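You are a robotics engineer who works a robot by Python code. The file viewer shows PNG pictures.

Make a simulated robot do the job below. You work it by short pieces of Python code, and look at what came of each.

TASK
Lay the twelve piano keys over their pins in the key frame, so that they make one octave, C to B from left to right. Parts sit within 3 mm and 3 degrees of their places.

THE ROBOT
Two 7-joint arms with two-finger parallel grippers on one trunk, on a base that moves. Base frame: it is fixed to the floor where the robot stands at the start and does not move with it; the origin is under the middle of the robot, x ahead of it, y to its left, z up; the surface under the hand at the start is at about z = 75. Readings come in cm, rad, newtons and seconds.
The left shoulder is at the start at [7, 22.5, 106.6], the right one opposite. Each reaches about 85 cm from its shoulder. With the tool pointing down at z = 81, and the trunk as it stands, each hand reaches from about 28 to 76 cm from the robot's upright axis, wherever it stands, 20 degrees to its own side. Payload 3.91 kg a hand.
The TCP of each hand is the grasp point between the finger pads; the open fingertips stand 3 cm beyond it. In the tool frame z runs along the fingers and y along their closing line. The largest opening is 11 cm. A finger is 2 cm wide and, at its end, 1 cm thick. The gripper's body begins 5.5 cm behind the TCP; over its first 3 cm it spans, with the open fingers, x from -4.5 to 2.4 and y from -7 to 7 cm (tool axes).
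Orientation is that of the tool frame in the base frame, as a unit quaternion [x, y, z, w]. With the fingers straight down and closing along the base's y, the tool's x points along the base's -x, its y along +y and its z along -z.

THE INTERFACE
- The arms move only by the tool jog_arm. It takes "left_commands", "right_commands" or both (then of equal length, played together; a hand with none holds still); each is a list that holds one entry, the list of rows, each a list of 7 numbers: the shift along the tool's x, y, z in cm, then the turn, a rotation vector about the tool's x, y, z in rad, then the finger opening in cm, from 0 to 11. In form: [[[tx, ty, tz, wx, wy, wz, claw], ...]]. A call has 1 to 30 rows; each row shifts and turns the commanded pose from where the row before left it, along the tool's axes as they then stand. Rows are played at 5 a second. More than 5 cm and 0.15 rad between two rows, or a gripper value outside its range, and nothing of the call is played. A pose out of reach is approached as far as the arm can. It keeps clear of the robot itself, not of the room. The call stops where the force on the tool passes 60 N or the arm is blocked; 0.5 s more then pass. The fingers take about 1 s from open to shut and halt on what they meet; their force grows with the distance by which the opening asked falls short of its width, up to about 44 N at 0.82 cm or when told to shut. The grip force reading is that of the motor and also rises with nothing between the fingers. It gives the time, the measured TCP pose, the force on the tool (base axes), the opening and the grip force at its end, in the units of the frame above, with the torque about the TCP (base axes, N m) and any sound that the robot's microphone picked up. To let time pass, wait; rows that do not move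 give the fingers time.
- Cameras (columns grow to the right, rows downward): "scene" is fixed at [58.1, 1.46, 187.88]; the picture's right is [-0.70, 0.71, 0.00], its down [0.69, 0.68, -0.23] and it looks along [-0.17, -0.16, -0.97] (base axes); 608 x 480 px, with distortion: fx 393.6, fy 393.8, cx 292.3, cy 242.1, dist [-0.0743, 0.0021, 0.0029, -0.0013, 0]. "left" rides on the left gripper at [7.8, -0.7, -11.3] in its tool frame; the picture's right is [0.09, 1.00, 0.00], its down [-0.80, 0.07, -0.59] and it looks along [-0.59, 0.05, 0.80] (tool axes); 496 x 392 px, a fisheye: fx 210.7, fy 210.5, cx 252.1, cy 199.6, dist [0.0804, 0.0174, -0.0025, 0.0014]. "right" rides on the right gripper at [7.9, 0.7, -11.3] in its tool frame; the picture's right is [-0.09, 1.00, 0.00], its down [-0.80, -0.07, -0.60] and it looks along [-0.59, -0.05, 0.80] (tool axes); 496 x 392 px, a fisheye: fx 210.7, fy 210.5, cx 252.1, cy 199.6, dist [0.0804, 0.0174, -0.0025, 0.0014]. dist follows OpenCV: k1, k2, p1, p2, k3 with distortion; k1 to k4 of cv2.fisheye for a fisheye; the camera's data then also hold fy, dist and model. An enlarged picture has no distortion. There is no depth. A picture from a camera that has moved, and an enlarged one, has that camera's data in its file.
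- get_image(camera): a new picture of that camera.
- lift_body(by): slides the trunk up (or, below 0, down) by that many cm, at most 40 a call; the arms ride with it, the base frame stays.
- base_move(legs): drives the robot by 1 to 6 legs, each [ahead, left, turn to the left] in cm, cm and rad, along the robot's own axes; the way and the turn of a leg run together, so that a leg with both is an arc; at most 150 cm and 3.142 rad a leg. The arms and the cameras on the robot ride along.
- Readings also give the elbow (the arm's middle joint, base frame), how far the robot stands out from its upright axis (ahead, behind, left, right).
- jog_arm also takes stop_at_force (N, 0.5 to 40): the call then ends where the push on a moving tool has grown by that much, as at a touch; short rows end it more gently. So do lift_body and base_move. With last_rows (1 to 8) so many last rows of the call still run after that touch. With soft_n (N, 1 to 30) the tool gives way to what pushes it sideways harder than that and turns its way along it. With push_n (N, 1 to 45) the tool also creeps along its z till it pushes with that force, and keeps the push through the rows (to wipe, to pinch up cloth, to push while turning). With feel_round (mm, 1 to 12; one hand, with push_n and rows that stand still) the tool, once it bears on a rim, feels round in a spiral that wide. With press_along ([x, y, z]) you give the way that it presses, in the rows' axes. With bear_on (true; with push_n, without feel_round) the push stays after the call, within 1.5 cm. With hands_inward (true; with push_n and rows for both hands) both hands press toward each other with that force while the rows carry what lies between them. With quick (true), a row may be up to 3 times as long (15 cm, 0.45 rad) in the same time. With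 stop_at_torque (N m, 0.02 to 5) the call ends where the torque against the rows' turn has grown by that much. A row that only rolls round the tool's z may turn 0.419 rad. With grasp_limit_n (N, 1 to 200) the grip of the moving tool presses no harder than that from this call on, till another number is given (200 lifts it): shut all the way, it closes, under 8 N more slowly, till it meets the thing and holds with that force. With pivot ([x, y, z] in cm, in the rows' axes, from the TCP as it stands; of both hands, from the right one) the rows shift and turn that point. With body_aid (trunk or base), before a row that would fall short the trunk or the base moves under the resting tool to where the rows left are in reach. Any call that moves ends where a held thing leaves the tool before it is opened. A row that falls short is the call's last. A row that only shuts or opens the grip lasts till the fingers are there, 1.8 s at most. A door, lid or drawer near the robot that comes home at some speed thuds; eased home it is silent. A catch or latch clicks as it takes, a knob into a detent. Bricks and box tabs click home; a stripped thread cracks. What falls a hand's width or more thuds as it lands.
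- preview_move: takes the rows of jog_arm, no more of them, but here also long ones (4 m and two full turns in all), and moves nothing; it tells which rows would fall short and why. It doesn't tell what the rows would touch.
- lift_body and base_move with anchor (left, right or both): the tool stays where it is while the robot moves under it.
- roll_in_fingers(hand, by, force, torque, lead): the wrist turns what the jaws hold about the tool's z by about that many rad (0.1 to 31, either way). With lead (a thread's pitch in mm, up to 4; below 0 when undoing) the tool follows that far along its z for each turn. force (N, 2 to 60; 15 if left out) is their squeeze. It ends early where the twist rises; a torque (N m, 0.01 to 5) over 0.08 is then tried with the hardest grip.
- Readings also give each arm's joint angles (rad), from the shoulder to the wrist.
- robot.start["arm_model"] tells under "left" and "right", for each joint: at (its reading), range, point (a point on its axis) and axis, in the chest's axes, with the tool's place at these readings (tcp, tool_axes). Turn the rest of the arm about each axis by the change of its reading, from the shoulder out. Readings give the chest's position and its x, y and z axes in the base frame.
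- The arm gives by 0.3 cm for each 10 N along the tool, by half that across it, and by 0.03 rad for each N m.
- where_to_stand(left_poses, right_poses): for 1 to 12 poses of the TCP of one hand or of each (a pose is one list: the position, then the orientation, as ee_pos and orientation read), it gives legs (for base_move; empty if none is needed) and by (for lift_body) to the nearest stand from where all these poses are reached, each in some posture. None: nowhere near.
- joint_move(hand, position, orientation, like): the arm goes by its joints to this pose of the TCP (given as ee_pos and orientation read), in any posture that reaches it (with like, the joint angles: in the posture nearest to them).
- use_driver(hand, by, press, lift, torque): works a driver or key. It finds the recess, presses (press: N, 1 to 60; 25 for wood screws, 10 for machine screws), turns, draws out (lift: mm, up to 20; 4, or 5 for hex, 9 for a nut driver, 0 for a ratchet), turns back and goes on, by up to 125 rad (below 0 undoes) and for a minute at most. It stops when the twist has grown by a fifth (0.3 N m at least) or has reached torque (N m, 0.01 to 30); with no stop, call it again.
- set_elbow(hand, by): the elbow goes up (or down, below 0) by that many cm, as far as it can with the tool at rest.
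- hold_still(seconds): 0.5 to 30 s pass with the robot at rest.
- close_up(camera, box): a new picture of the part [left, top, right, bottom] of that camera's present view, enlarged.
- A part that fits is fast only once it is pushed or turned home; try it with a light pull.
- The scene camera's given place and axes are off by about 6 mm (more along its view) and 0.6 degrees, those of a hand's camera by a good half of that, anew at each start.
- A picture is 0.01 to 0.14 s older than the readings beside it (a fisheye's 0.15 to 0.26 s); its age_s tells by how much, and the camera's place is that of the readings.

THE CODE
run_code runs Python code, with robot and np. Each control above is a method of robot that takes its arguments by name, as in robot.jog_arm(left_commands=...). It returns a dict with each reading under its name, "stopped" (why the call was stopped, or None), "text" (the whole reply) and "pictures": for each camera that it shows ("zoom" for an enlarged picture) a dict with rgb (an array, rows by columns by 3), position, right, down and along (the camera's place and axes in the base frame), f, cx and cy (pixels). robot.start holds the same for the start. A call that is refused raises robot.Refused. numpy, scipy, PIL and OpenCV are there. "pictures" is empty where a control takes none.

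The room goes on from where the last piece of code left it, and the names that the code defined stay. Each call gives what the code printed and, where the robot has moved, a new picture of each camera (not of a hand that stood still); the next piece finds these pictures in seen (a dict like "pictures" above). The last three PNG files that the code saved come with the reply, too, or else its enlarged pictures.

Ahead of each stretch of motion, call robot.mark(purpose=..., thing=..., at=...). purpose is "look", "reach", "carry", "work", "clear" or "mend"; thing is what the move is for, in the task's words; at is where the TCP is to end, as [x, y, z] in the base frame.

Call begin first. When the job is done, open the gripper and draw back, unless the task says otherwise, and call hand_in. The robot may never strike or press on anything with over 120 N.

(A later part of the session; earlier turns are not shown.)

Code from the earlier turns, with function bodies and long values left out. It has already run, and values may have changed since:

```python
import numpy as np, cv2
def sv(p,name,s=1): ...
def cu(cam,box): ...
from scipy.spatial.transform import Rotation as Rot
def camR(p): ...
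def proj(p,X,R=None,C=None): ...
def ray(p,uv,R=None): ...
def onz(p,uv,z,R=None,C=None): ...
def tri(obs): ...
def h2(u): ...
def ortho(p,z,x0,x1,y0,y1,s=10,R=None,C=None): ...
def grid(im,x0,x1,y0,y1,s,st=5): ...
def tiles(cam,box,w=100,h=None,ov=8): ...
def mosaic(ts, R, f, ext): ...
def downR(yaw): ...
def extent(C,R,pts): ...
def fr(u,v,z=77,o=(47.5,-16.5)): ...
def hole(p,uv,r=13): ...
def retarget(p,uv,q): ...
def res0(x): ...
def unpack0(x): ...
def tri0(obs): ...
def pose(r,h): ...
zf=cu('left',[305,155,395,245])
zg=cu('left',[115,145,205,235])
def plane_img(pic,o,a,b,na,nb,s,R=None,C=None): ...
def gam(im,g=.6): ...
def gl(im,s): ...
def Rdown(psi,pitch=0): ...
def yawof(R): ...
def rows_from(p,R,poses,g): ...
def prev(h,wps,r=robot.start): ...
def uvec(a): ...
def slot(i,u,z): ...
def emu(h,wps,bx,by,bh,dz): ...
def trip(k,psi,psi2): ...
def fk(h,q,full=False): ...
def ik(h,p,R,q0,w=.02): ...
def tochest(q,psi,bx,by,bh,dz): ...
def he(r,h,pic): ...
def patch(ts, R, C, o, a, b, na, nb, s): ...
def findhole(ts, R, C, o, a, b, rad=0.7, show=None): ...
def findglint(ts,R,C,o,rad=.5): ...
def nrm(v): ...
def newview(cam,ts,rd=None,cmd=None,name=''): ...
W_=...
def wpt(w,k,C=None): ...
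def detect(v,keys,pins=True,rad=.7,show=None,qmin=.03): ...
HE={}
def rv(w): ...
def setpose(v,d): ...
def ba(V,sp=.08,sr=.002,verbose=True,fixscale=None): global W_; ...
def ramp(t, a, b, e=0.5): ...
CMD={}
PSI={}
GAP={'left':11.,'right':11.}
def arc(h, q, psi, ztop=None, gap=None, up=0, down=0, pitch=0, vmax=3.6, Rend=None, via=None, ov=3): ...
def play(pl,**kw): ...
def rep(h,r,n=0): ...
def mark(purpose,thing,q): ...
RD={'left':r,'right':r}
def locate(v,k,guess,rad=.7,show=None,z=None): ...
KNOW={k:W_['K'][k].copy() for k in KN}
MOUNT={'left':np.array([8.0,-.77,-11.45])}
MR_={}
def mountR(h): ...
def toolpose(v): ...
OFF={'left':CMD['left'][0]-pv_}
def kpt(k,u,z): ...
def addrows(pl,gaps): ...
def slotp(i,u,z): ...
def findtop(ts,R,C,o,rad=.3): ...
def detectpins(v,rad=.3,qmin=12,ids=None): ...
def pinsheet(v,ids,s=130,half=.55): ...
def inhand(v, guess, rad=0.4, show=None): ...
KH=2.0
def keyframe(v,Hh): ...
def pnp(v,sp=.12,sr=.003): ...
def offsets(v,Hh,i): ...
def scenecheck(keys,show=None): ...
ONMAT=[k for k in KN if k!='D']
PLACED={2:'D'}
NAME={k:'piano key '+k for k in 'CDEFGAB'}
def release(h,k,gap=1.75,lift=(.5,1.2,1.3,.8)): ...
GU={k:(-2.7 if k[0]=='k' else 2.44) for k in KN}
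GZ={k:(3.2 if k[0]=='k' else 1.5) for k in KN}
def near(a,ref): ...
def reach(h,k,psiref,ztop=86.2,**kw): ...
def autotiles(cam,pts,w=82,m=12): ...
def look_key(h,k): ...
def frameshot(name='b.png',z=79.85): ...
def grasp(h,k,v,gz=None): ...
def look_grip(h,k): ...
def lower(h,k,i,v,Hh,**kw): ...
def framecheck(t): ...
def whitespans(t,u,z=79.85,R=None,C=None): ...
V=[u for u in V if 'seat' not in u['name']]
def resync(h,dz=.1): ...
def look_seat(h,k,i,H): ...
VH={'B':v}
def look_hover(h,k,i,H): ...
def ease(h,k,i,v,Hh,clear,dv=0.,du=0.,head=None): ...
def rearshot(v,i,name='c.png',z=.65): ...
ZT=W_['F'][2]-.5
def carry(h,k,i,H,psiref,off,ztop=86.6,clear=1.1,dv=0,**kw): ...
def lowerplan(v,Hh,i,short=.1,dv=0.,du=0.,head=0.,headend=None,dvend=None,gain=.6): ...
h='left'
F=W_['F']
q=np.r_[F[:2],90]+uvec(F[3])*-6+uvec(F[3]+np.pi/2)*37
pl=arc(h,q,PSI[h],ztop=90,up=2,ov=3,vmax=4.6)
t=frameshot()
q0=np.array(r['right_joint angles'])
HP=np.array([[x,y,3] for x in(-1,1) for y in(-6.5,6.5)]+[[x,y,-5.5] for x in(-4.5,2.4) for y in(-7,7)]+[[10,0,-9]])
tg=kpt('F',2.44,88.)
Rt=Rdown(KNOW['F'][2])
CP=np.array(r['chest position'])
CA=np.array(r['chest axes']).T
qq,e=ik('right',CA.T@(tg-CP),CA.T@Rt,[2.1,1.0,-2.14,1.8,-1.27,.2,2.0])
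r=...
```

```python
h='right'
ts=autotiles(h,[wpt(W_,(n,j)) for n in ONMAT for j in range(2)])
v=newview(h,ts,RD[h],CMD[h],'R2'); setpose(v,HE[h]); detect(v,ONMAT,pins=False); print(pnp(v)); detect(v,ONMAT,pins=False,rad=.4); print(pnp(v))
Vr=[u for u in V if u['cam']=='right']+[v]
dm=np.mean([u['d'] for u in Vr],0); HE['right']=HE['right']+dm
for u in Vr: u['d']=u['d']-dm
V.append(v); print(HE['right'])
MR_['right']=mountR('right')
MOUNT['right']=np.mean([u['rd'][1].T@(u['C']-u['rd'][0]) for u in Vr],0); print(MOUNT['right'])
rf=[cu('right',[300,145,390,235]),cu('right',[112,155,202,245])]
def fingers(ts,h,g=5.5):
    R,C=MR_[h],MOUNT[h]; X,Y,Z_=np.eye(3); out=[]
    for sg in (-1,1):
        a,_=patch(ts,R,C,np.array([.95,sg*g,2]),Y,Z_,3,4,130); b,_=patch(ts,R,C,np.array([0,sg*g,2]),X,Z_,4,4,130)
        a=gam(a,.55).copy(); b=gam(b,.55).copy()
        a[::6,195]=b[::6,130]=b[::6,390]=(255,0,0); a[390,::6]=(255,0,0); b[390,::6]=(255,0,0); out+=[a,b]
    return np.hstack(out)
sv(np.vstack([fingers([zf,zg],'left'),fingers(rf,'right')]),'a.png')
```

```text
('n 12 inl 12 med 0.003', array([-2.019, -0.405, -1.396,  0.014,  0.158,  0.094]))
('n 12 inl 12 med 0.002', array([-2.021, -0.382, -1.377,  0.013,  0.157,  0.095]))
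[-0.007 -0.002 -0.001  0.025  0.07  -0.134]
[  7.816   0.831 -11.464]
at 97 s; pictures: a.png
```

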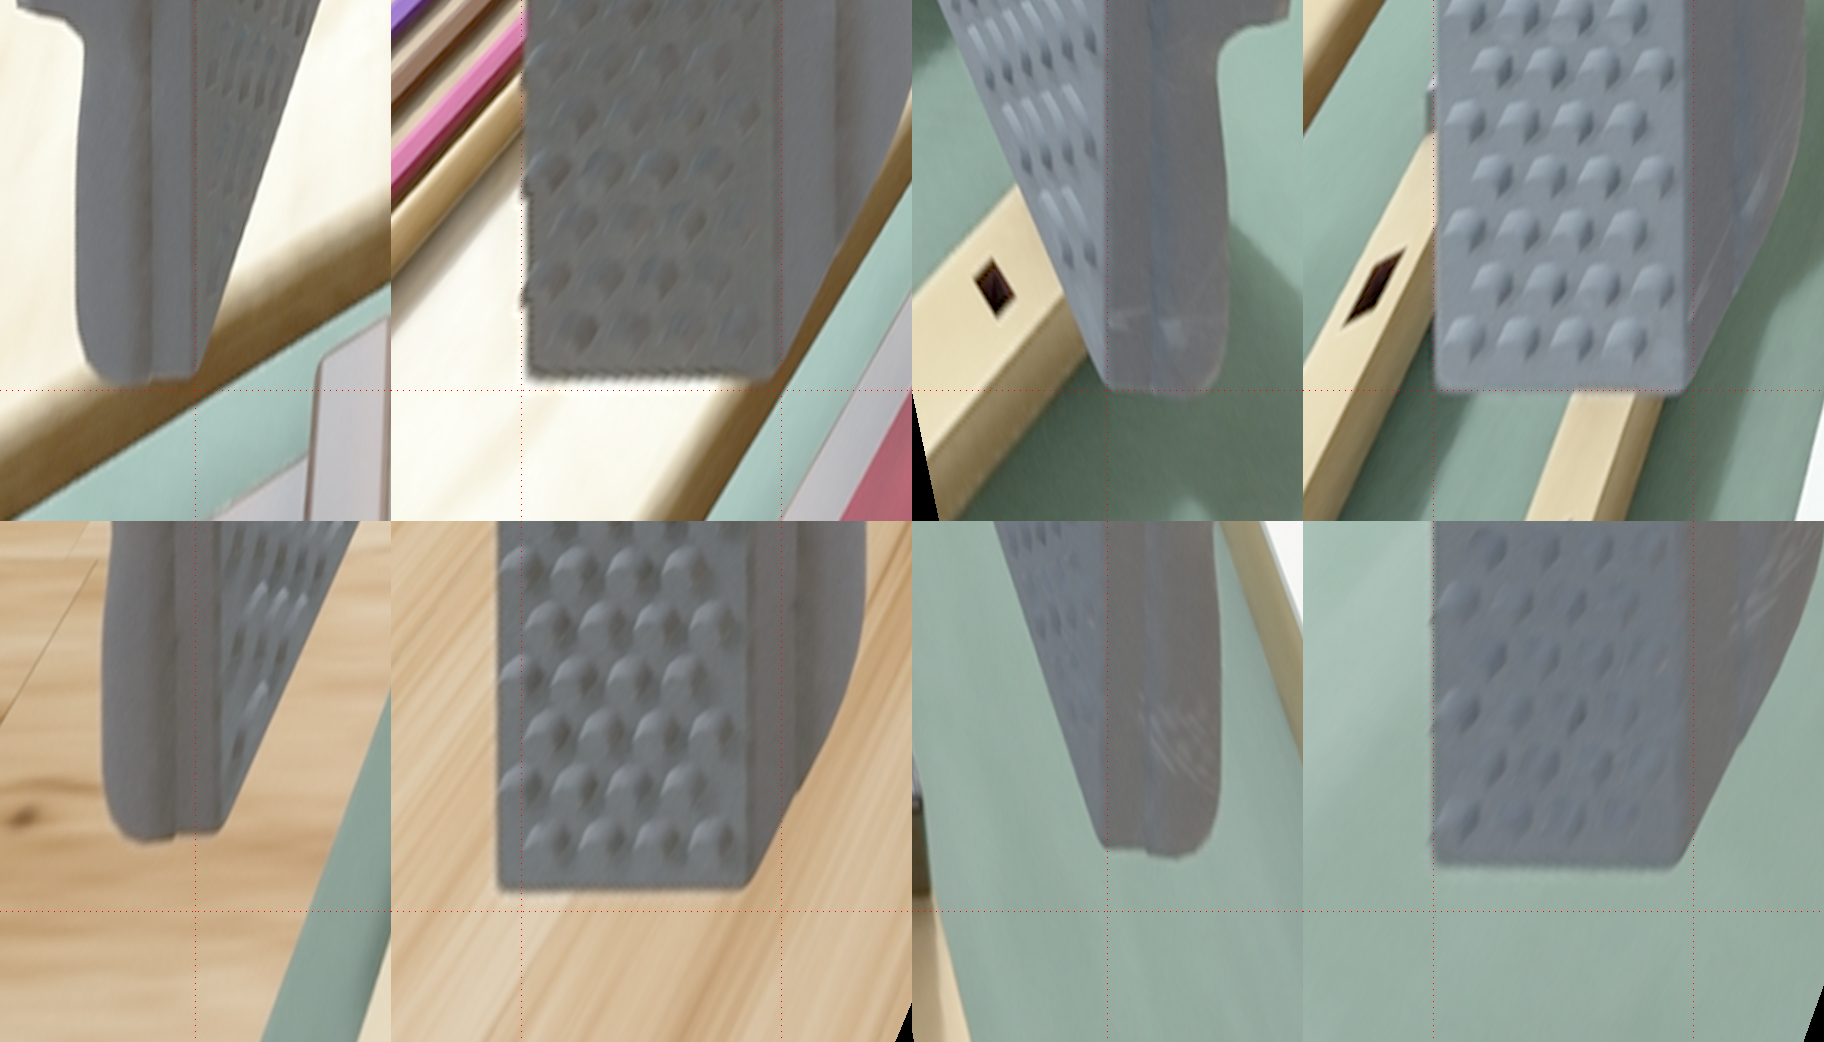

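```python
MOUNT['right']=np.array([7.93,.76,-11.22])
p,R=toolpose(v); OFF['right']=CMD['right'][0]-p; print(OFF['right'],1e3*Rot.from_matrix(CMD[h][1].T@R).as_rotvec())
q=kpt('F',2.44,W_['zk']+5)+OFF[h]; p0,R0=CMD[h]; s=ramp(np.arange(1,6),0,5)
poses=[(p0+(q-p0)*a,R0) for a in s]
mark('reach',NAME['F'],q)
r=play(dict(h=h,rows=rows_from(p0,R0,poses,[8.9,6.8,4.7,2.7,2.7]),end=poses[-1],psi=PSI[h],gap=2.7))
v=look_key(h,'F')
```

```text
[-0.218 -0.038 -0.173] [-3.438  2.998  0.412]
right rows 5 t 98.4 stopped None pos [ 27.13 -51.38  81.71] off [ 0.006 -0.025 -0.096] rot mrad [-1.622  2.317  0.387] 
   F [-0.3, 0.3, 0.5] T [0.02, -0.04, -0.03] gap 2.68 0.1 q [1.81, 1.211, -2.143, 1.709, -1.213, 0.035, 2.03] chest z 116.45
    {"right joints allow a turn about the tool's z of": [0.873, -5.061]}
[('E', 0), ('E', 1), ('k3', 0), ('k3', 1), ('C', 0), ('C', 1), ('k4', 0), ('k4', 1), ('F', 0), ('F', 1), ('k5', 0), ('k5', 1)]
('n 12 inl 12 med 0.003', array([ 3.   , -0.155, -2.052,  0.232,  0.178, -0.221]))
{('E', 0): 0.007, ('E', 1): 0.005, ('k3', 0): 0.002, ('k3', 1): 0.01, ('C', 0): 0.001, ('C', 1): 0.003, ('k4', 0): 0.004, ('k4', 1): 0.003, ('F', 0): 0.002, ('F', 1): 0.002, ('k5', 0): 0.003, ('k5', 1): 0.002}
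cmd-vision [-0.302 -0.132 -0.428] [0.238 3.773 0.715]
grasp point in tool axes [ 0.032 -0.116  3.756]
at 98 s; pictures: scene, right, 533_zoom.png, 534_zoom.png, 535_zoom.png
```

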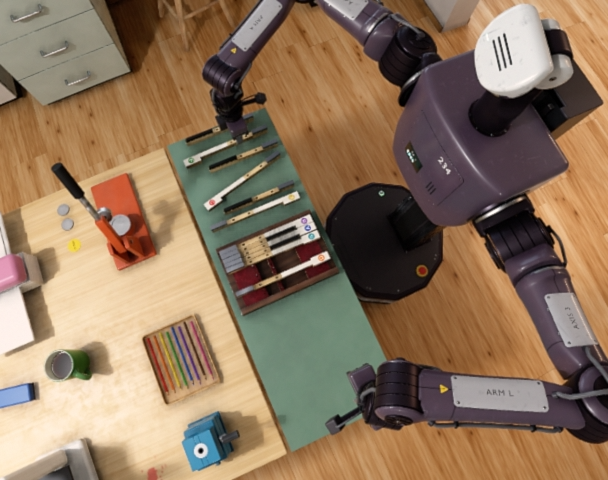

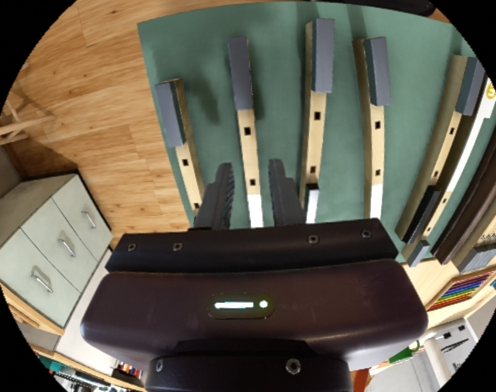

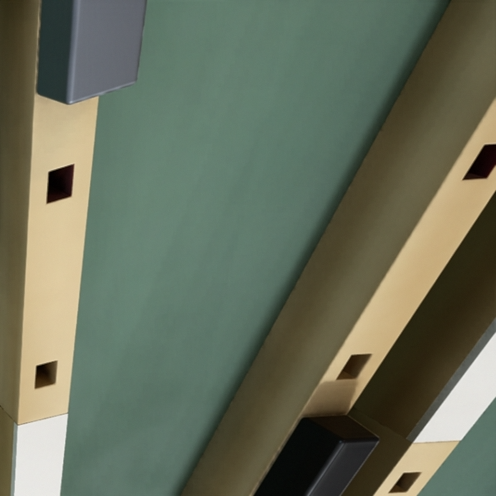

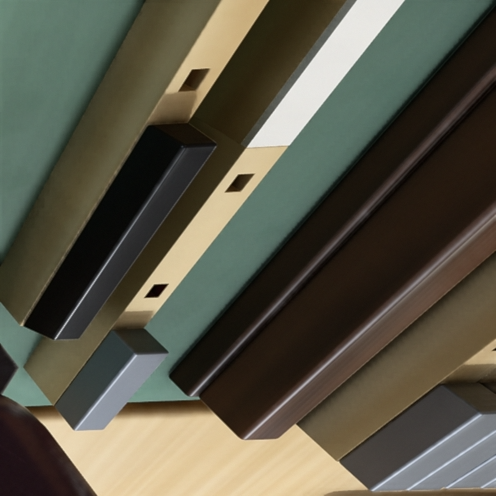

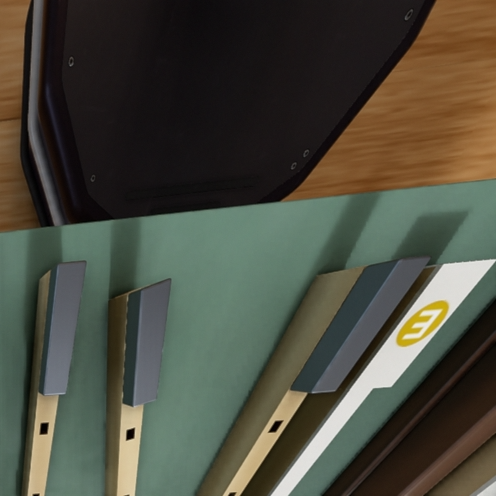

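```python
def carry(h,k,i,H,psiref,off,ztop=86.8,clear=1.1,dv=0,head=None,**kw):
    F=W_['F']; sg=np.sign(H[1,0]-H[0,0]); head=dv if head is None else head
    q=slotp(i,W_['rows']/2-sg*H[:,0].mean(),F[2]+clear+KH+H[:,2].mean())+off+uvec(F[3]+np.pi/2)*dv
    pl=arc(h,q+[0,0,.2],near(F[3]+(0 if sg>0 else np.pi)-(head-dv)/17.95,np.radians(psiref)),ztop=ztop+H[:,2].mean()-1.5,up=2,down=1,ov=2,vmax=4.2,**kw)
    pl['rows'].append([0,0,.2,0,0,0,float(GAP[h])]); pl['end']=(q,pl['end'][1])
    mark('carry',NAME[k],q); r=play(pl); ONMAT.remove(k); return r
r=grasp(h,'F',v); assert 1.0<r['right_finger_gap']<1.3
vg,HG=look_grip(h,'F'); assert np.abs(HG-[[-2.44,0,1.5],[2.44,0,1.5]]).max()<.35
r=carry(h,'F',5,HG,339,np.array([-.2,-.1,-.35]),clear=1.25,head=.36)
v,Hh=look_hover(h,'F',5,HG)
```

```text
right rows 5 t 100.1 stopped None pos [ 27.08 -51.27  77.97] off [ 0.039  0.179 -0.08 ] rot mrad [-1.156  6.172  1.103] 
   F [0.4, 0.1, 0.0] T [0.0, -0.08, -0.01] gap 1.14 43.9 q [1.688, 1.183, -2.128, 1.66, -1.121, 0.005, 2.016] chest z 116.53
    {"right joints allow a turn about the tool's z of": [1.047, -5.061]}
[('E', 0), ('E', 1), ('k3', 0), ('k3', 1), ('C', 0), ('C', 1), ('k4', 0), ('k4', 1), ('k5', 1)]
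('n 9 inl 9 med 0.003', array([ 1.443,  0.471, -1.054,  0.228,  0.099, -0.177]))
cmd-vision [-0.22  -0.246 -0.181] [0.061 5.587 2.102]
scale 0.9992367929065491 [array([0.719, 0.497]), array([0.716, 0.509])]
holes in hand [-2.516 -0.046  1.234  2.38  -0.055  1.252]
right rows 27 t 106.5 stopped None pos [ 49.69 -17.14  84.49] off [-0.045 -0.109 -0.007] rot mrad [-1.964  0.383  0.952] 
   F [-1.2, -0.6, -0.8] T [-0.01, -0.03, 0.01] gap 1.14 44.4 q [1.834, 0.009, -2.194, 1.309, -1.026, 0.405, -0.223] chest z 116.6
    {"right joints allow a turn about the tool's z of": [3.491, -2.967]}
('n 7 inl 7 med 0.003', array([ 0.797,  2.044, -2.301, -0.179, -0.184, -0.234]))
cmd-vision [-0.306 -0.086 -0.189] [-2.539  1.372  0.69 ]
   hole [-2.507 -0.039  1.234] 0.17 [0.702 0.509]
   hole [ 2.387 -0.056  1.252] 0.31 [0.716 0.513]
slip [ 0.008  0.007  0.     0.007 -0.001  0.   ]
mouths - pin tops [0.11  0.107 1.095 0.108 0.023 1.083]
at 107 s; pictures: scene, right, a.png
```

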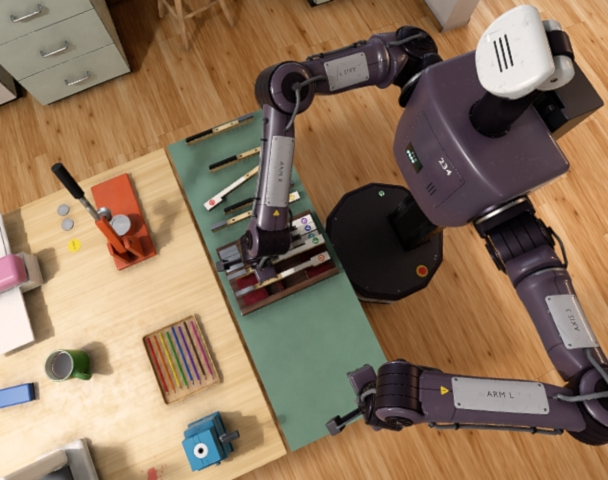

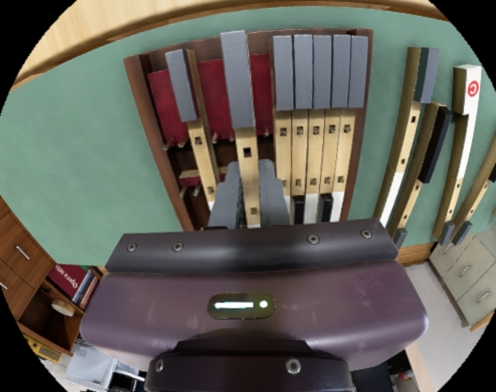

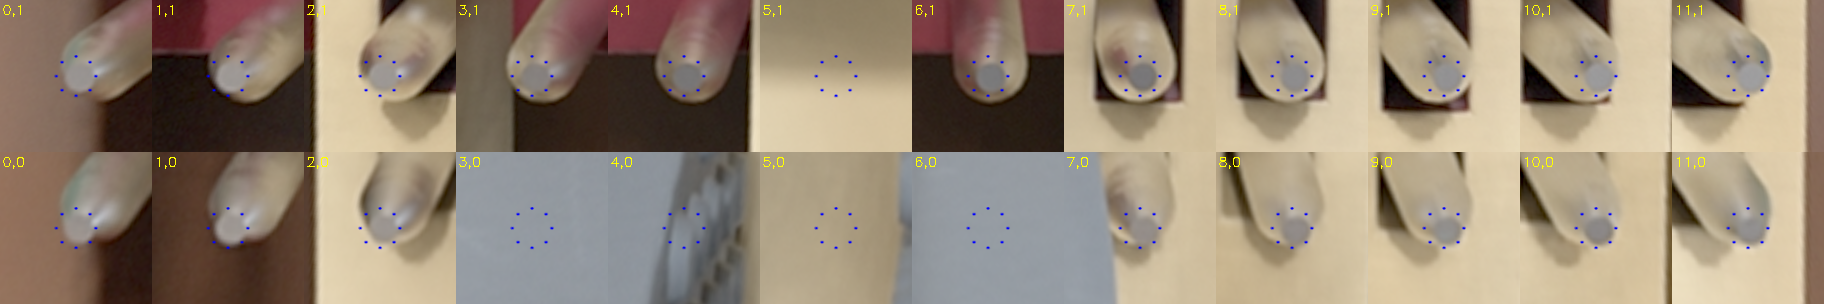

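```python
def findtop(ts,R,C,o,rad=.3):
    s=150; a=np.array([1.,0,0]); b=np.array([0,1.,0]); hw=rad+.15; im,ok=patch(ts,R,C,o,a,b,2*hw,2*hw,s)
    if not ok.all(): return None,0
    im=cv2.GaussianBlur(im,(0,0),1.0); L=np.log(im.mean(-1)+20).astype(np.float32); ch=(np.log(im[...,2]+20)-np.log(im[...,0]+20)).astype(np.float32)
    yy,xx=np.mgrid[-20:21,-20:21]; rr=np.hypot(yy,xx)/s; an=np.arctan2(yy,xx)
    f=lambda g,k: cv2.filter2D(g,-1,(k/k.sum()).astype(np.float32))
    kin=(rr<.062)*1.; Lm,cm=f(L,kin),f(ch,kin); sd=np.sqrt(np.maximum(f((L-L.mean())**2,kin)-(Lm-L.mean())**2,0)+np.maximum(f(ch*ch,kin)-cm*cm,0))
    ds=[]
    for t in np.arange(12)*np.pi/6:
        k=((rr>.088)&(rr<.118)&(np.cos(an-t)>np.cos(np.pi/12)))*1.
        ds.append(np.minimum(np.hypot(f(L,k)-Lm,1.5*np.maximum(cm-f(ch,k),0)),.2))
    sc=np.mean(ds,0)+.5*np.min(ds,0)-3*sd-.6*np.maximum(np.abs(cm)-.05,0); sc[:22]=sc[-22:]=-9; sc[:,:22]=sc[:,-22:]=-9
    j,i=np.unravel_index(sc.argmax(),sc.shape)
    return o+a*(i/s-hw)+b*(j/s-hw),100*sc.max()
def pinres(v,rad=.35):
    F=W_['F']; B=np.array([uvec(F[3]),uvec(F[3]+np.pi/2)])
    for j in (1,0):
        s=''
        for i in range(12):
            X,q=findtop(v['ts'],v['R'],v['C'],wpt(W_,('p',i,j)),rad)
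            s+=' %3d,%3d(%2d)'%(*np.round(100*B@(X-wpt(W_,('p',i,j)))),q) if X is not None else '  ---       '
        print(s)
for k in ('B','k1','k2','F'): print(k); pinres(VH[k])
sv(cu('scene',[280,205,340,275]),'a.png',1.5)
```

```text
B
  -1,  3(14)   0,  4(13)   0,  2(11)  -1,  2(14)  -2,  3(15)   0,  2(20)  -1,  2(24)   0,  2(25)  -1,  2(25)   0,  1(21)  -1,  1(22) -17, 21(-12)
  -2,  3(10)  -3,  3(11)  -2,  3( 9)  -2,  3(20)  -2,  3(23)  -1,  3(19)  -2,  2(20)  -1,  2(16)   0,  1(18)  -2,  1(11)  16,-25(-6)  17, 29(-14)
k1
  -1,  0(19)  -1,  0(25)   0,  1(25)   0,  1(26)   0,  1(25)   0,  0(23)   0,  1(25)   0,  0(25)   0,  1( 8)   1,  0(25)   1,  0(24)   1,  0(24)
   1,  1(14)   0,  1(21)   0, -1(13)  -1,  0(24)  -1,  0(25)  -1,  0(25)  -1,  1(21)  -1,  0(18)  -5,-40(-15)   0,  0(20)  -1,  0(22)   0,  0(24)
k2
   1,  2(15)   2,  1(24)   2,  1(17)   0,  1(25)   1,  0(25)   1,  0(24)   1,  0(24)   1,  0(25)   1,  0(25)   1,  0(25)   1,  0(16)   1,  0(25)
   2,  2(10)   1,  2(19)   1,  0(12)   0,  1(15)   1,  0(18)   0,  1(25)   0,  1(23)   0,  1(20)   0,  0(18)   0,  0(17)  -5, 34(-16)   0, -1(20)
F
   0, -2(18)   1, -2(14)   0, -1(17)  -1, -2(20)  -1, -2(23) -17, 28(-18)  -1, -2(23)   0, -1(19)   0, -1(23)  -1, -2(22)  -1, -2(23)   0, -2(24)
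   1, -1(10)  -1, -2(12)   0, -1(10)   7, 35(-3)  25, -4( 3) -22,-41(-3)  22, 24(-3)  -1, -3(16)  -1, -2(16)  -1, -1(17)  -1, -2(16)  -1, -2(14)
at 107 s; pictures: a.png
```

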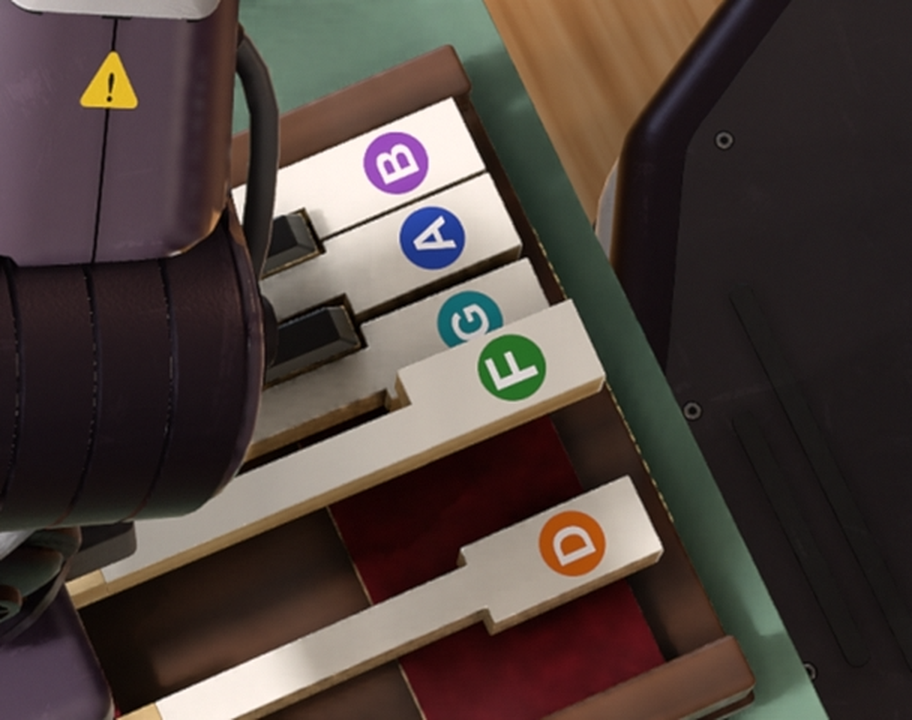

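```python
def keyframe(v,Hh):
    p,R=toolpose(v); ax=nrm(Hh[1]-Hh[0]); dn=nrm(np.cross(ax,[0,1,0])); dn*=np.sign(dn[2]); K=np.array([ax,np.cross(dn,ax),dn]).T
    return p,R,K,Hh.mean(0)+dn*KH
def frameview(h,name,extra=[]):
    ts=autotiles(h,[wpt(W_,(n,j)) for n in ONMAT for j in range(2)]+[wpt(W_,('p',n,j)) for n in range(12) for j in range(2)]+extra)
    v=newview(h,ts,RD[h],CMD[h],name); setpose(v,HE[h]); solveview(v); return v
def solveview(v):
    h=v['cam']; detect(v,ONMAT,pins=False,rad=.7)
    if len(v['obs'])>=2: pnp(v)
    detectpins(v,rad=.5,qmin=12); pnp(v); detect(v,ONMAT,pins=False,rad=.4); detectpins(v,rad=.12,qmin=9); print(pnp(v))
    p,R=toolpose(v); print('cmd-vision',CMD[h][0]-p,1e3*Rot.from_matrix(CMD[h][1].T@R).as_rotvec())
def look_hover(h,k,i,H):
    v=frameview(h,'hov'+k,[slotp(i,u,83.5) for u in (-1,2,4.9,8,11.5)])
    Hh=inhand(v,H); print('slip',(Hh-H).ravel()); o=offsets(v,Hh,i); print('mouths - pin tops',o.ravel(),'head v %.2f'%(o[0,1]+(o[0,1]-o[1,1])*15.5/4.9))
    sv(np.vstack([pinsheet(v,[(n,j) for n in range(12)],s=130,half=.4) for j in (1,0)]),'a.png')
    VH[k]=v; return v,Hh
def look_seat(h,k,i,H):
    v=frameview(h,'seat'+k); o=offsets(v,H,i); print('mouths - pin tops',o.ravel())
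    F=W_['F']; im,_=patch(v['ts'],v['R'],v['C'],slotp(i,3,F[2]-.52),uvec(F[3]-np.pi/2),-uvec(F[3]),9,8,80); sv(gam(im,.7),'c.png')
    return v,o
def heads(z,us=(-11,-15.1),name=None):
    t=[cu('scene',[272,208,352,292])]
    for u in us: print('heads at',u,whitespans(t,u,z=z))
    if name: sv(t[0],name)
solveview(v); o=offsets(v,Hh,5); print(o)
heads(W_['F'][2]+o[0,2]+KH+.03)
hv=o[0,1]+(o[0,1]-o[1,1])*15.5/4.9; print('head by hand camera',hv)
```

```text
('n 26 inl 26 med 0.005', array([ 0.796,  2.338, -2.319, -0.201, -0.184, -0.239]))
cmd-vision [-0.317 -0.1   -0.193] [-2.763  1.351  0.5  ]
[[0.116 0.123 1.098]
 [0.114 0.04  1.087]]
heads at -11 [(1.35, -0.85), (-3.63, -4.84), (-4.96, -7.11)]
heads at -15.1 [(1.46, -0.79)]
head by hand camera 0.38642452533900606
at 107 s; pictures: 561_zoom.png
```

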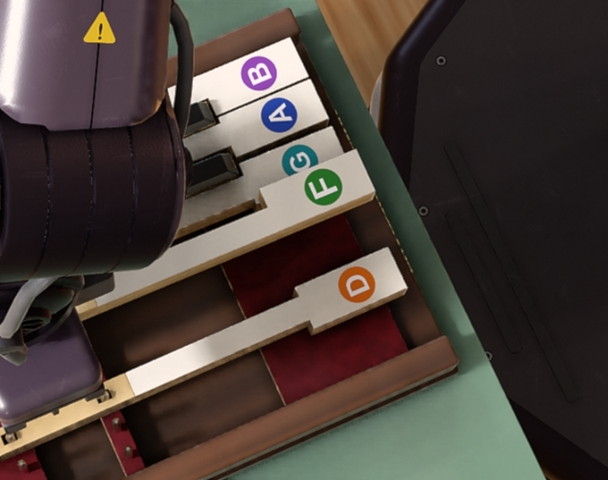

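```python
r=lower(h,'F',5,v,Hh,short=.1,dv=.01,du=-.03,head=.46,headend=-.05,dvend=-.02)
vs,o=look_seat(h,'F',5,Hh); heads(ZT,name='b.png')
```

```text
shift u,v,z [-0.15  -0.077 -3.613] turn mrad [1.645 1.403 8.067] clear of pins 1.09
right rows 10 t 108.4 stopped stopped in row 7 (right hand): the force on the tool changed by as much as was asked; the commanded pose now lies on the row's line, as far along as the tool got pos [ 49.59 -16.96  83.06] off [0.031 0.117 2.176] rot mrad [-4.021 -3.022 23.551] 
   F [0.7, 2.0, -1.4] T [0.03, -0.01, 0.12] gap 1.14 43.7 q [1.803, 0.005, -2.203, 1.297, -1.011, 0.384, -0.222] chest z 116.6
    {"right joints allow a turn about the tool's z of": [3.491, -2.967], 'stopped in row 7 (right hand)': "the force on the tool changed by as much as was asked; the commanded pose now lies on the row's line, as far along as the tool got"}
('n 23 inl 23 med 0.006', array([ 1.835,  1.178, -1.224,  0.045, -0.192, -0.221]))
cmd-vision [-0.287 -0.132 -2.279] [-3.919 -1.806 23.564]
mouths - pin tops [-0.077  0.05  -0.423 -0.08  -0.055 -0.443]
heads at -11 [(0.98, -0.23), (-4.56, -5.71), (-5.86, -8.07)]
heads at -15.1 [(5.78, 4.24), (1.06, -1.16), (-2.35, -3.06), (-3.51, -5.7), (-5.84, -8.07)]
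at 108 s; pictures: scene, right, c.png, b.png
```

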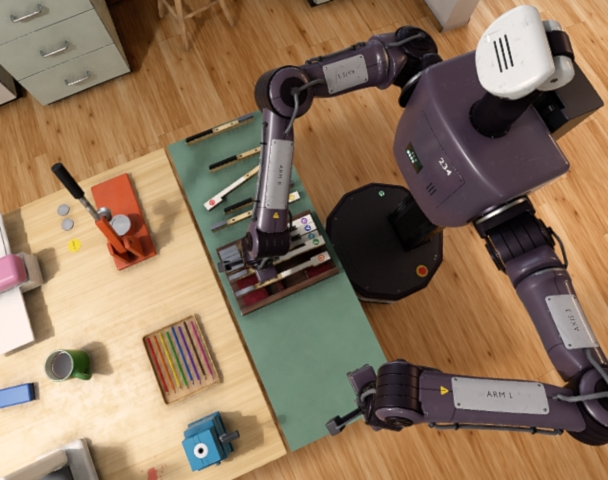

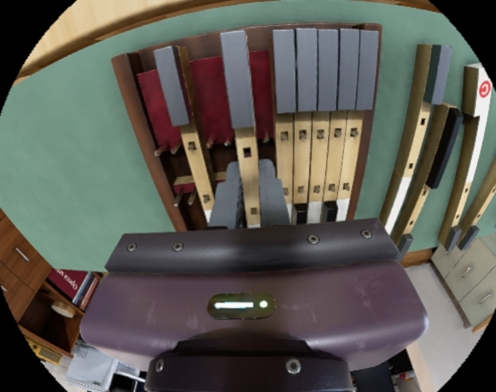

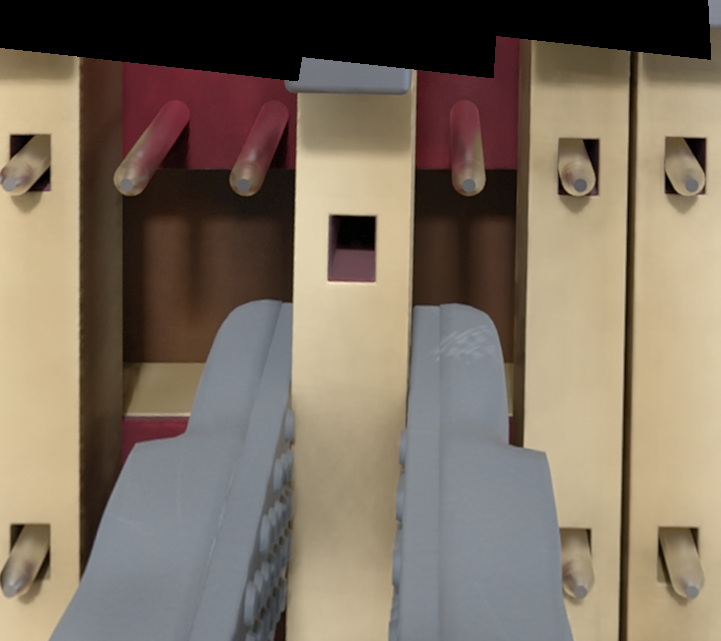

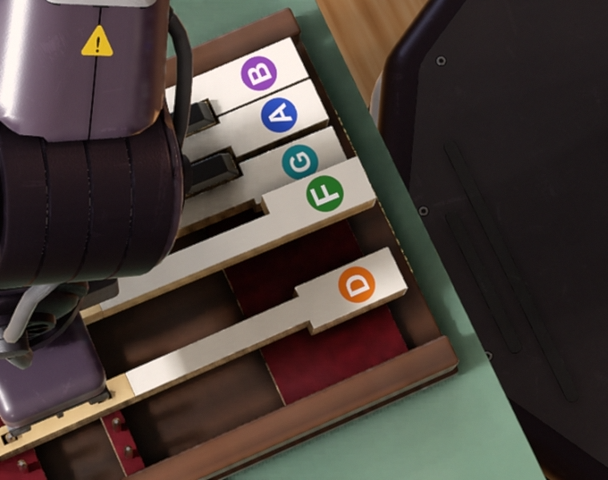

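```python
Hh2=inhand(vs,Hh); assert np.abs(Hh2-Hh).max()<.06
p,R=toolpose(vs); p0=p+[-.31,-.11,-.2]; R0=CMD[h][1]@rv([0,0,.0267]); PSI[h]-=.0267
poses=[(p0+[0,0,-z]+uvec(W_['F'][3])*.06*z/2.07,R0@rv([0,0,-a/1e3])) for z,a in zip(np.cumsum([.25,.3,.3,.35,.35,.3,.22]),np.cumsum([4,1,5,7,7,3,0]))]
mark('carry',NAME['F'],poses[-1][0])
r=play(dict(h=h,rows=rows_from(p0,R0,poses,0),end=poses[-1],psi=PSI[h]+.027,gap=0),stop_at_force=5)
vs,o=look_seat(h,'F',5,Hh); heads(ZT,name='b.png')
```

```text
Traceback (most recent call last):
  File "code59", line 2, in <module>
    Hh2=inhand(vs,Hh); assert np.abs(Hh2-Hh).max()<.06
  File "code21", line 40, in inhand
    X,q,sz=findhole(v['ts'],v['R'],v['C'],p+R@gq,a,b,rad,show); out.append(R.T@(X-p)); print('   hole',out[-1],round(float(q),2),sz)
                                                                                ~^~
TypeError: unsupported operand type(s) for -: 'NoneType' and 'float'
at 108 s; pictures: none, as the robot has not moved
```

```python
vs['ts']=vs['ts']+[cu(h,[210,160,292,242]),cu(h,[205,110,287,192])]
Hh2=inhand(vs,Hh); assert np.abs(Hh2-Hh).max()<.06
p,R=toolpose(vs); p0=p+[-.31,-.11,-.2]; R0=CMD[h][1]@rv([0,0,.0267]); PSI[h]-=.0267
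poses=[(p0+[0,0,-z]+uvec(W_['F'][3])*.06*z/2.07,R0@rv([0,0,-a/1e3])) for z,a in zip(np.cumsum([.25,.3,.3,.35,.35,.3,.22]),np.cumsum([4,1,5,7,7,3,0]))]
mark('carry',NAME['F'],poses[-1][0])
r=play(dict(h=h,rows=rows_from(p0,R0,poses,0),end=poses[-1],psi=PSI[h]+.027,gap=0),stop_at_force=5)
vs,o=look_seat(h,'F',5,Hh); heads(ZT,name='b.png')
```

```text
hole [-2.508 -0.035  1.234] 0.18 [0.701 0.509]
   hole [ 2.383 -0.057  1.252] 0.31 [0.715 0.513]
right rows 7 t 110.2 stopped None pos [ 49.76 -16.97  81.12] off [0.168 0.106 0.227] rot mrad [0.656 0.164 3.456] 
   F [0.6, 3.5, 0.8] T [0.04, -0.05, 0.06] gap 1.14 44.0 q [1.761, -0.007, -2.225, 1.265, -0.983, 0.368, -0.25] chest z 116.67
    {"right joints allow a turn about the tool's z of": [3.491, -2.967]}
('n 24 inl 24 med 0.006', array([ 2.102,  2.327, -1.515, -0.047, -0.135, -0.139]))
cmd-vision [-0.375 -0.017 -0.46 ] [ 0.738 -0.209  3.462]
mouths - pin tops [ 0.08  -0.05  -2.237  0.079 -0.055 -2.25 ]
heads at -11 [(5.76, 3.58), (0.99, -1.16), (-1.76, -3.34), (-3.54, -5.71), (-5.86, -8.07)]
heads at -15.1 [(5.78, 3.58), (1.01, -1.19), (-1.62, -3.35), (-3.49, -5.7), (-5.84, -8.07)]
at 110 s; pictures: scene, right, c.png, b.png
```

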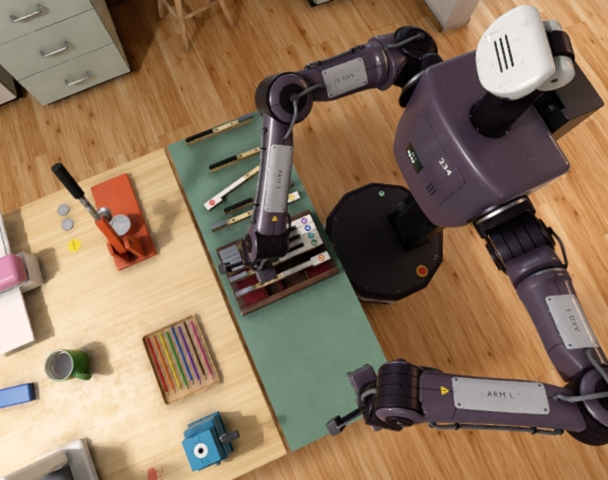

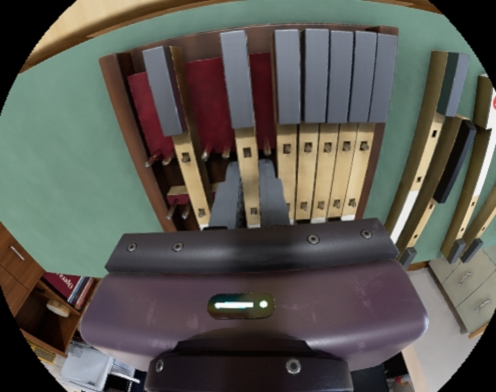

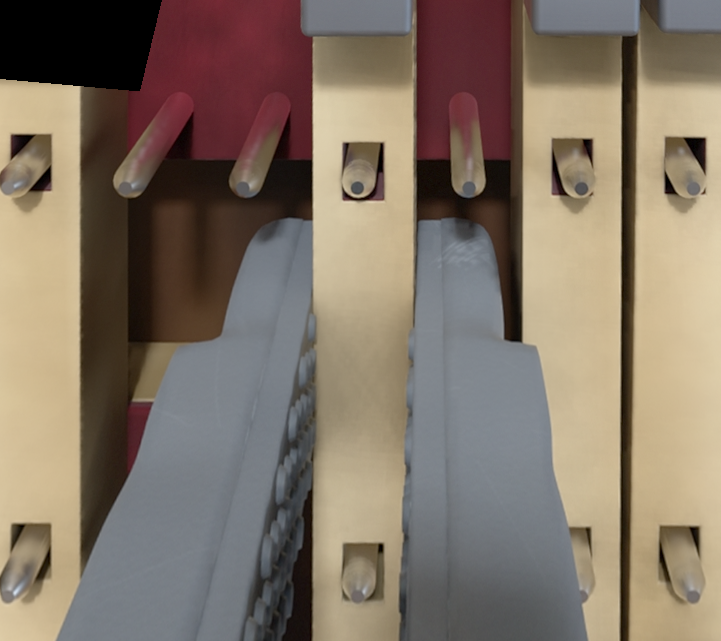

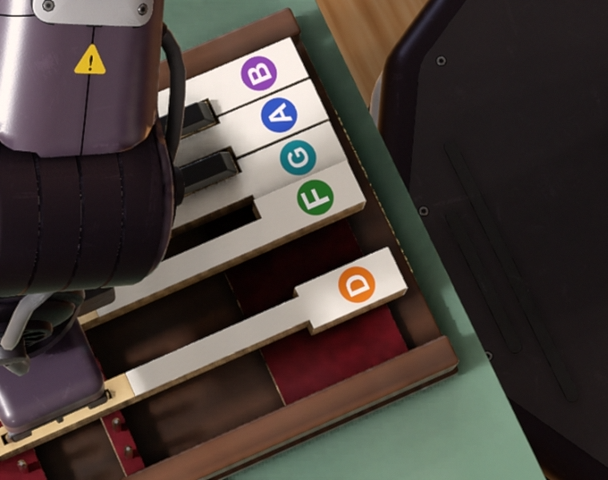

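```python
def release(h,k,gap=1.6,lift=(.5,1.2,1.3,.8),pre=None):
    p0,R=CMD[h]; p=p0; poses=[]; g=[]
    if pre is not None:
        F=W_['F']; p=p0+uvec(F[3]+np.pi/2)*pre[0]+[0,0,pre[1]]; poses=[(p,R)]; g=[GAP[h]]
    poses+=[(p,R)]+[(p+[0,0,z],R) for z in np.cumsum(lift)]; g+=[gap]*(len(lift)+1)
    mark('clear',NAME[k],poses[-1][0])
    return play(dict(h=h,rows=rows_from(p0,R,poses,g),end=poses[-1],psi=PSI[h],gap=gap))
PLACED[5]='F'
OFF[h]=np.array([-.3,-.1,-.3]); GZ['E']=2.25
r=release(h,'F',pre=(.1,-.15))
r=reach(h,'E',339,ztop=85.6)
v=look_key(h,'E'); t=frameshot(); framecheck(t)
for u in (-2,-10,-11,-15.1): print(u,whitespans(t,u,z=ZT))
```

```text
right rows 6 t 112.2 stopped None pos [ 49.65 -17.06  84.69] off [ 0.022 -0.077  0.147] rot mrad [ 0.297 -1.809 -4.771] 
   F [0.7, -0.1, -0.2] T [-0.01, 0.04, -0.01] gap 1.67 0.0 q [1.834, 0.016, -2.185, 1.312, -1.031, 0.401, -0.251] chest z 116.67
    {"right joints allow a turn about the tool's z of": [3.491, -2.967]}
right rows 6 t 114.6 stopped None pos [ 43.47 -32.45  81.63] off [-0.019  0.17  -0.048] rot mrad [ 1.602 -2.33  -4.657] 
   F [0.1, 0.7, 0.0] T [0.0, 0.01, 0.0] gap 2.74 0.0 q [1.794, 0.473, -2.204, 1.524, -1.047, 0.222, -0.532] chest z 116.62
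    {"right joints allow a turn about the tool's z of": [3.665, -2.618]}
[('E', 0), ('E', 1), ('C', 0), ('k4', 0), ('k4', 1)]
('n 5 inl 5 med 0.004', array([ 1.01 ,  2.197, -2.004, -0.053, -0.103, -0.398]))
{('E', 0): 0.004, ('E', 1): 0.007, ('C', 0): 0.006, ('k4', 0): 0.003, ('k4', 1): 0.002}
cmd-vision [-0.212  0.052 -0.3  ] [-0.353 -0.062 -4.903]
grasp point in tool axes [ 0.028 -0.174  2.75 ]
frame shift u,v [ 0.002 -0.008] 10
-2 [(5.29, 4.05), (1.09, -0.15), (-1.6, -2.79), (-4.27, -5.41), (-6.95, -8.11)]
-10 [(5.3, 4.07), (1.04, -0.21), (-1.59, -2.79), (-4.21, -5.38), (-6.86, -8.07)]
-11 [(5.79, 3.58), (1.03, -1.21), (-1.27, -3.46), (-3.54, -5.71), (-5.85, -8.05)]
-15.1 [(5.79, 3.58), (0.99, -5.7), (-5.82, -8.05)]
at 115 s; pictures: scene, right, b.png
```

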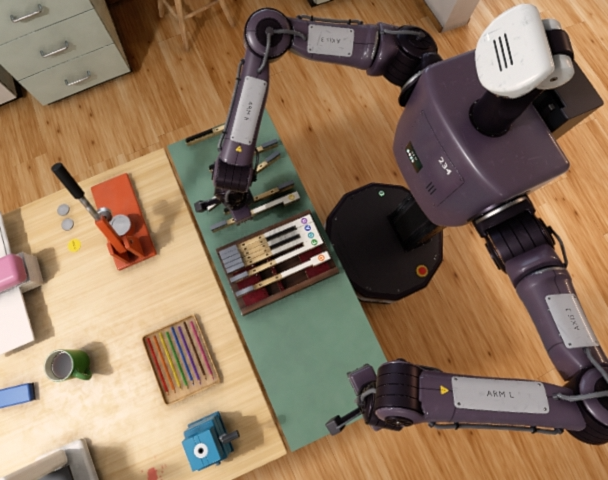

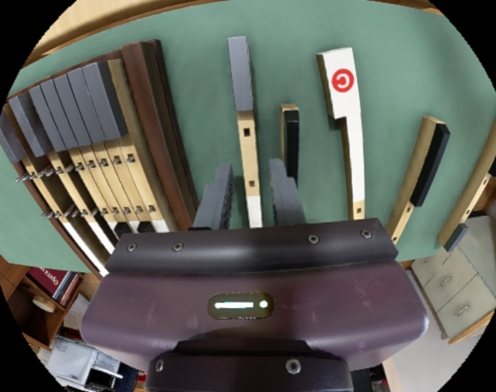

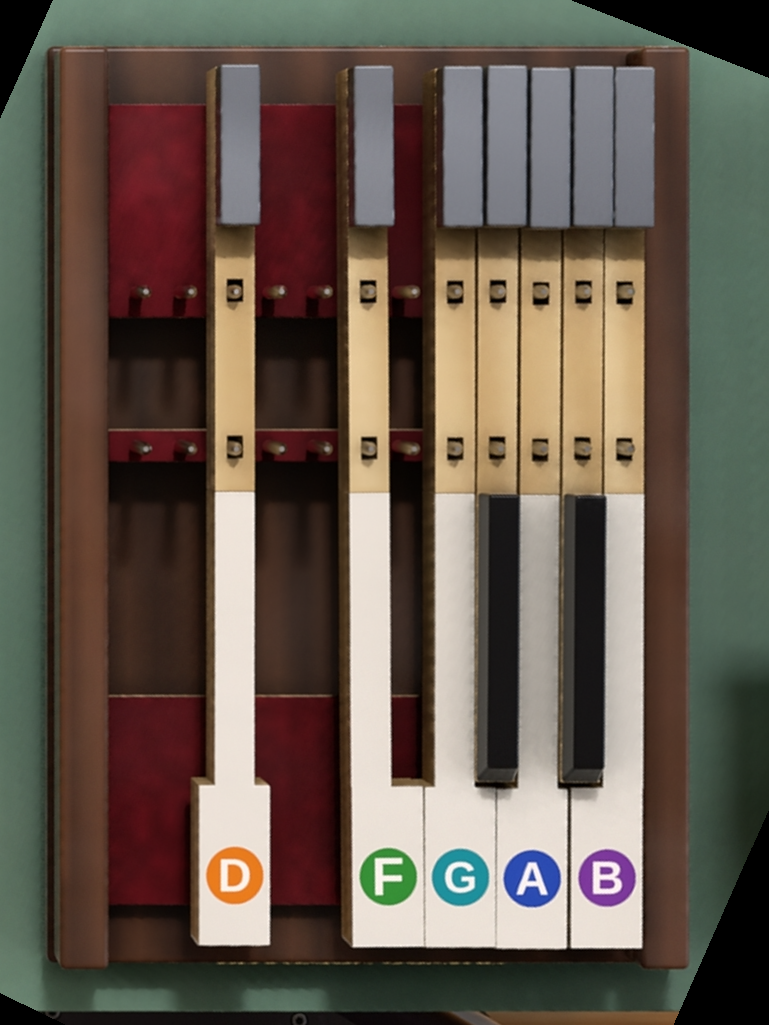

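```python
r=grasp(h,'E',v,gz=2.42); assert 1.0<r['right_finger_gap']<1.3
vg,HG=look_grip(h,'E'); assert np.abs(HG[:,:2]-[[-2.44,0],[2.44,0]]).max()<.35 and 2.0<HG[:,2].mean()<2.6
r=carry(h,'E',4,HG,339,np.array([-.3,-.08,-.22]),clear=1.25,head=-.03,ztop=86.4)
v,Hh=look_hover(h,'E',4,HG)
o=offsets(v,Hh,4); heads(W_['F'][2]+o[0,2]+KH+(o[0,2]-o[1,2])*2.7,name='b.png')
```

```text
right rows 5 t 116.5 stopped None pos [ 43.51 -32.42  79.16] off [-0.067  0.048  0.062] rot mrad [-1.284 -5.927 -1.331] 
   F [0.6, 0.3, 0.1] T [-0.01, 0.05, 0.0] gap 1.13 44.1 q [1.738, 0.45, -2.213, 1.48, -1.016, 0.199, -0.534] chest z 116.62
    {"right joints allow a turn about the tool's z of": [3.665, -2.618]}
[('k4', 0), ('k4', 1)]
('n 4 inl 4 med 0.014', array([ 0.776, -0.107,  0.696,  0.154, -0.241, -0.234]))
cmd-vision [-0.182  0.085 -0.216] [-3.059 -4.201  1.683]
scale 1.0089719102384682 [array([0.697, 0.504]), array([0.706, 0.509])]
holes in hand [-2.487 -0.048  2.467  2.409 -0.069  2.447]
right rows 11 t 119.4 stopped None pos [ 50.11 -15.81  85.91] off [ 0.01  -0.094  0.069] rot mrad [ 0.723  3.933 -2.019] 
   F [-0.4, 0.1, -0.5] T [0.01, -0.02, -0.01] gap 1.13 43.9 q [1.778, 0.021, -2.049, 1.262, -1.173, 0.332, -0.319] chest z 116.58
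    {"right joints allow a turn about the tool's z of": [3.491, -2.967]}
('n 23 inl 23 med 0.004', array([ 1.841,  2.227, -0.602, -0.003, -0.133, -0.265]))
cmd-vision [-0.268  0.069 -0.296] [-1.206  5.894 -2.108]
   hole [-2.487 -0.044  2.467] 0.19 [0.704 0.507]
   hole [ 2.409 -0.067  2.447] 0.32 [0.714 0.51 ]
slip [-0.     0.005  0.    -0.     0.003  0.   ]
mouths - pin tops [ 0.057 -0.121  1.301  0.057 -0.08   1.35 ] head v -0.25
heads at -11 [(3.21, 1.02), (-2.74, -4.84), (-4.95, -7.11)]
heads at -15.1 [(3.21, 0.96)]
at 119 s; pictures: scene, right, a.png, b.png
```

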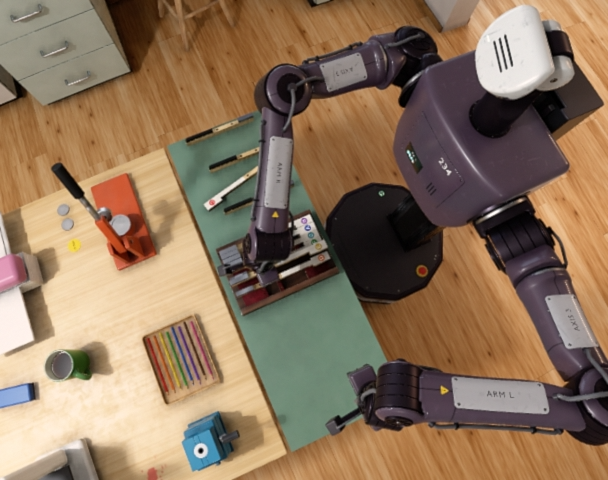

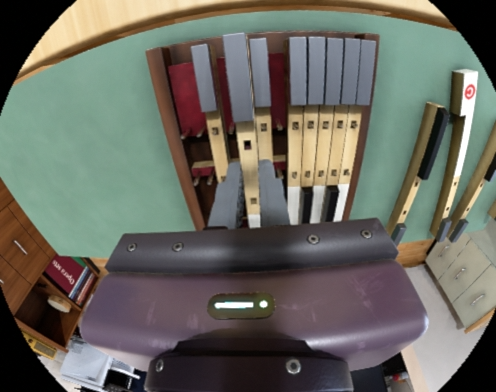

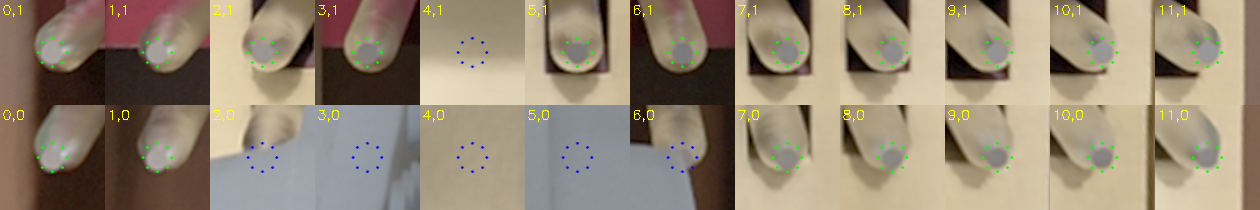

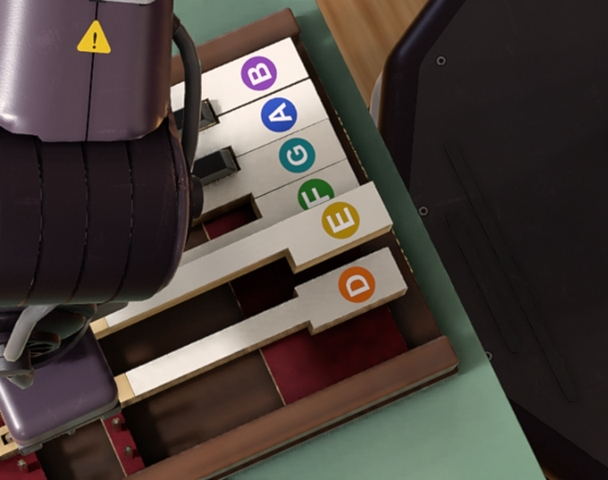

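```python
r=lower(h,'E',4,v,Hh,short=.95,dv=.02,du=0,head=-.03)
vs,o=look_seat(h,'E',4,Hh); heads(W_['F'][2]+o[0,2]+KH+(o[0,2]-o[1,2])*2.7,name='b.png')
```

```text
shift u,v,z [-0.031  0.117 -2.996] turn mrad [ 0.724 -6.046  5.692] clear of pins 1.33
right rows 10 t 121.9 stopped None pos [ 50.12 -15.69  82.91] off [ 0.007 -0.095  0.065] rot mrad [-1.808  0.15   0.523] 
   F [-0.8, -0.4, -0.8] T [-0.01, -0.01, -0.01] gap 1.13 44.0 q [1.717, 0.0, -2.073, 1.216, -1.14, 0.309, -0.323] chest z 116.58
    {"right joints allow a turn about the tool's z of": [3.491, -2.967]}
('n 25 inl 25 med 0.005', array([ 1.852,  1.238, -0.552, -0.041, -0.044, -0.234]))
cmd-vision [-0.295  0.046 -0.293] [-1.386  2.552  0.368]
mouths - pin tops [ 0.002  0.049 -1.674  0.002  0.051 -1.671]
heads at -11 [(2.59, 1.29), (-3.38, -5.54), (-5.65, -7.86)]
heads at -15.1 [(3.46, 1.29), (0.01, -1.07), (-1.12, -5.52), (-5.63, -7.84)]
at 122 s; pictures: scene, right, c.png, b.png
```

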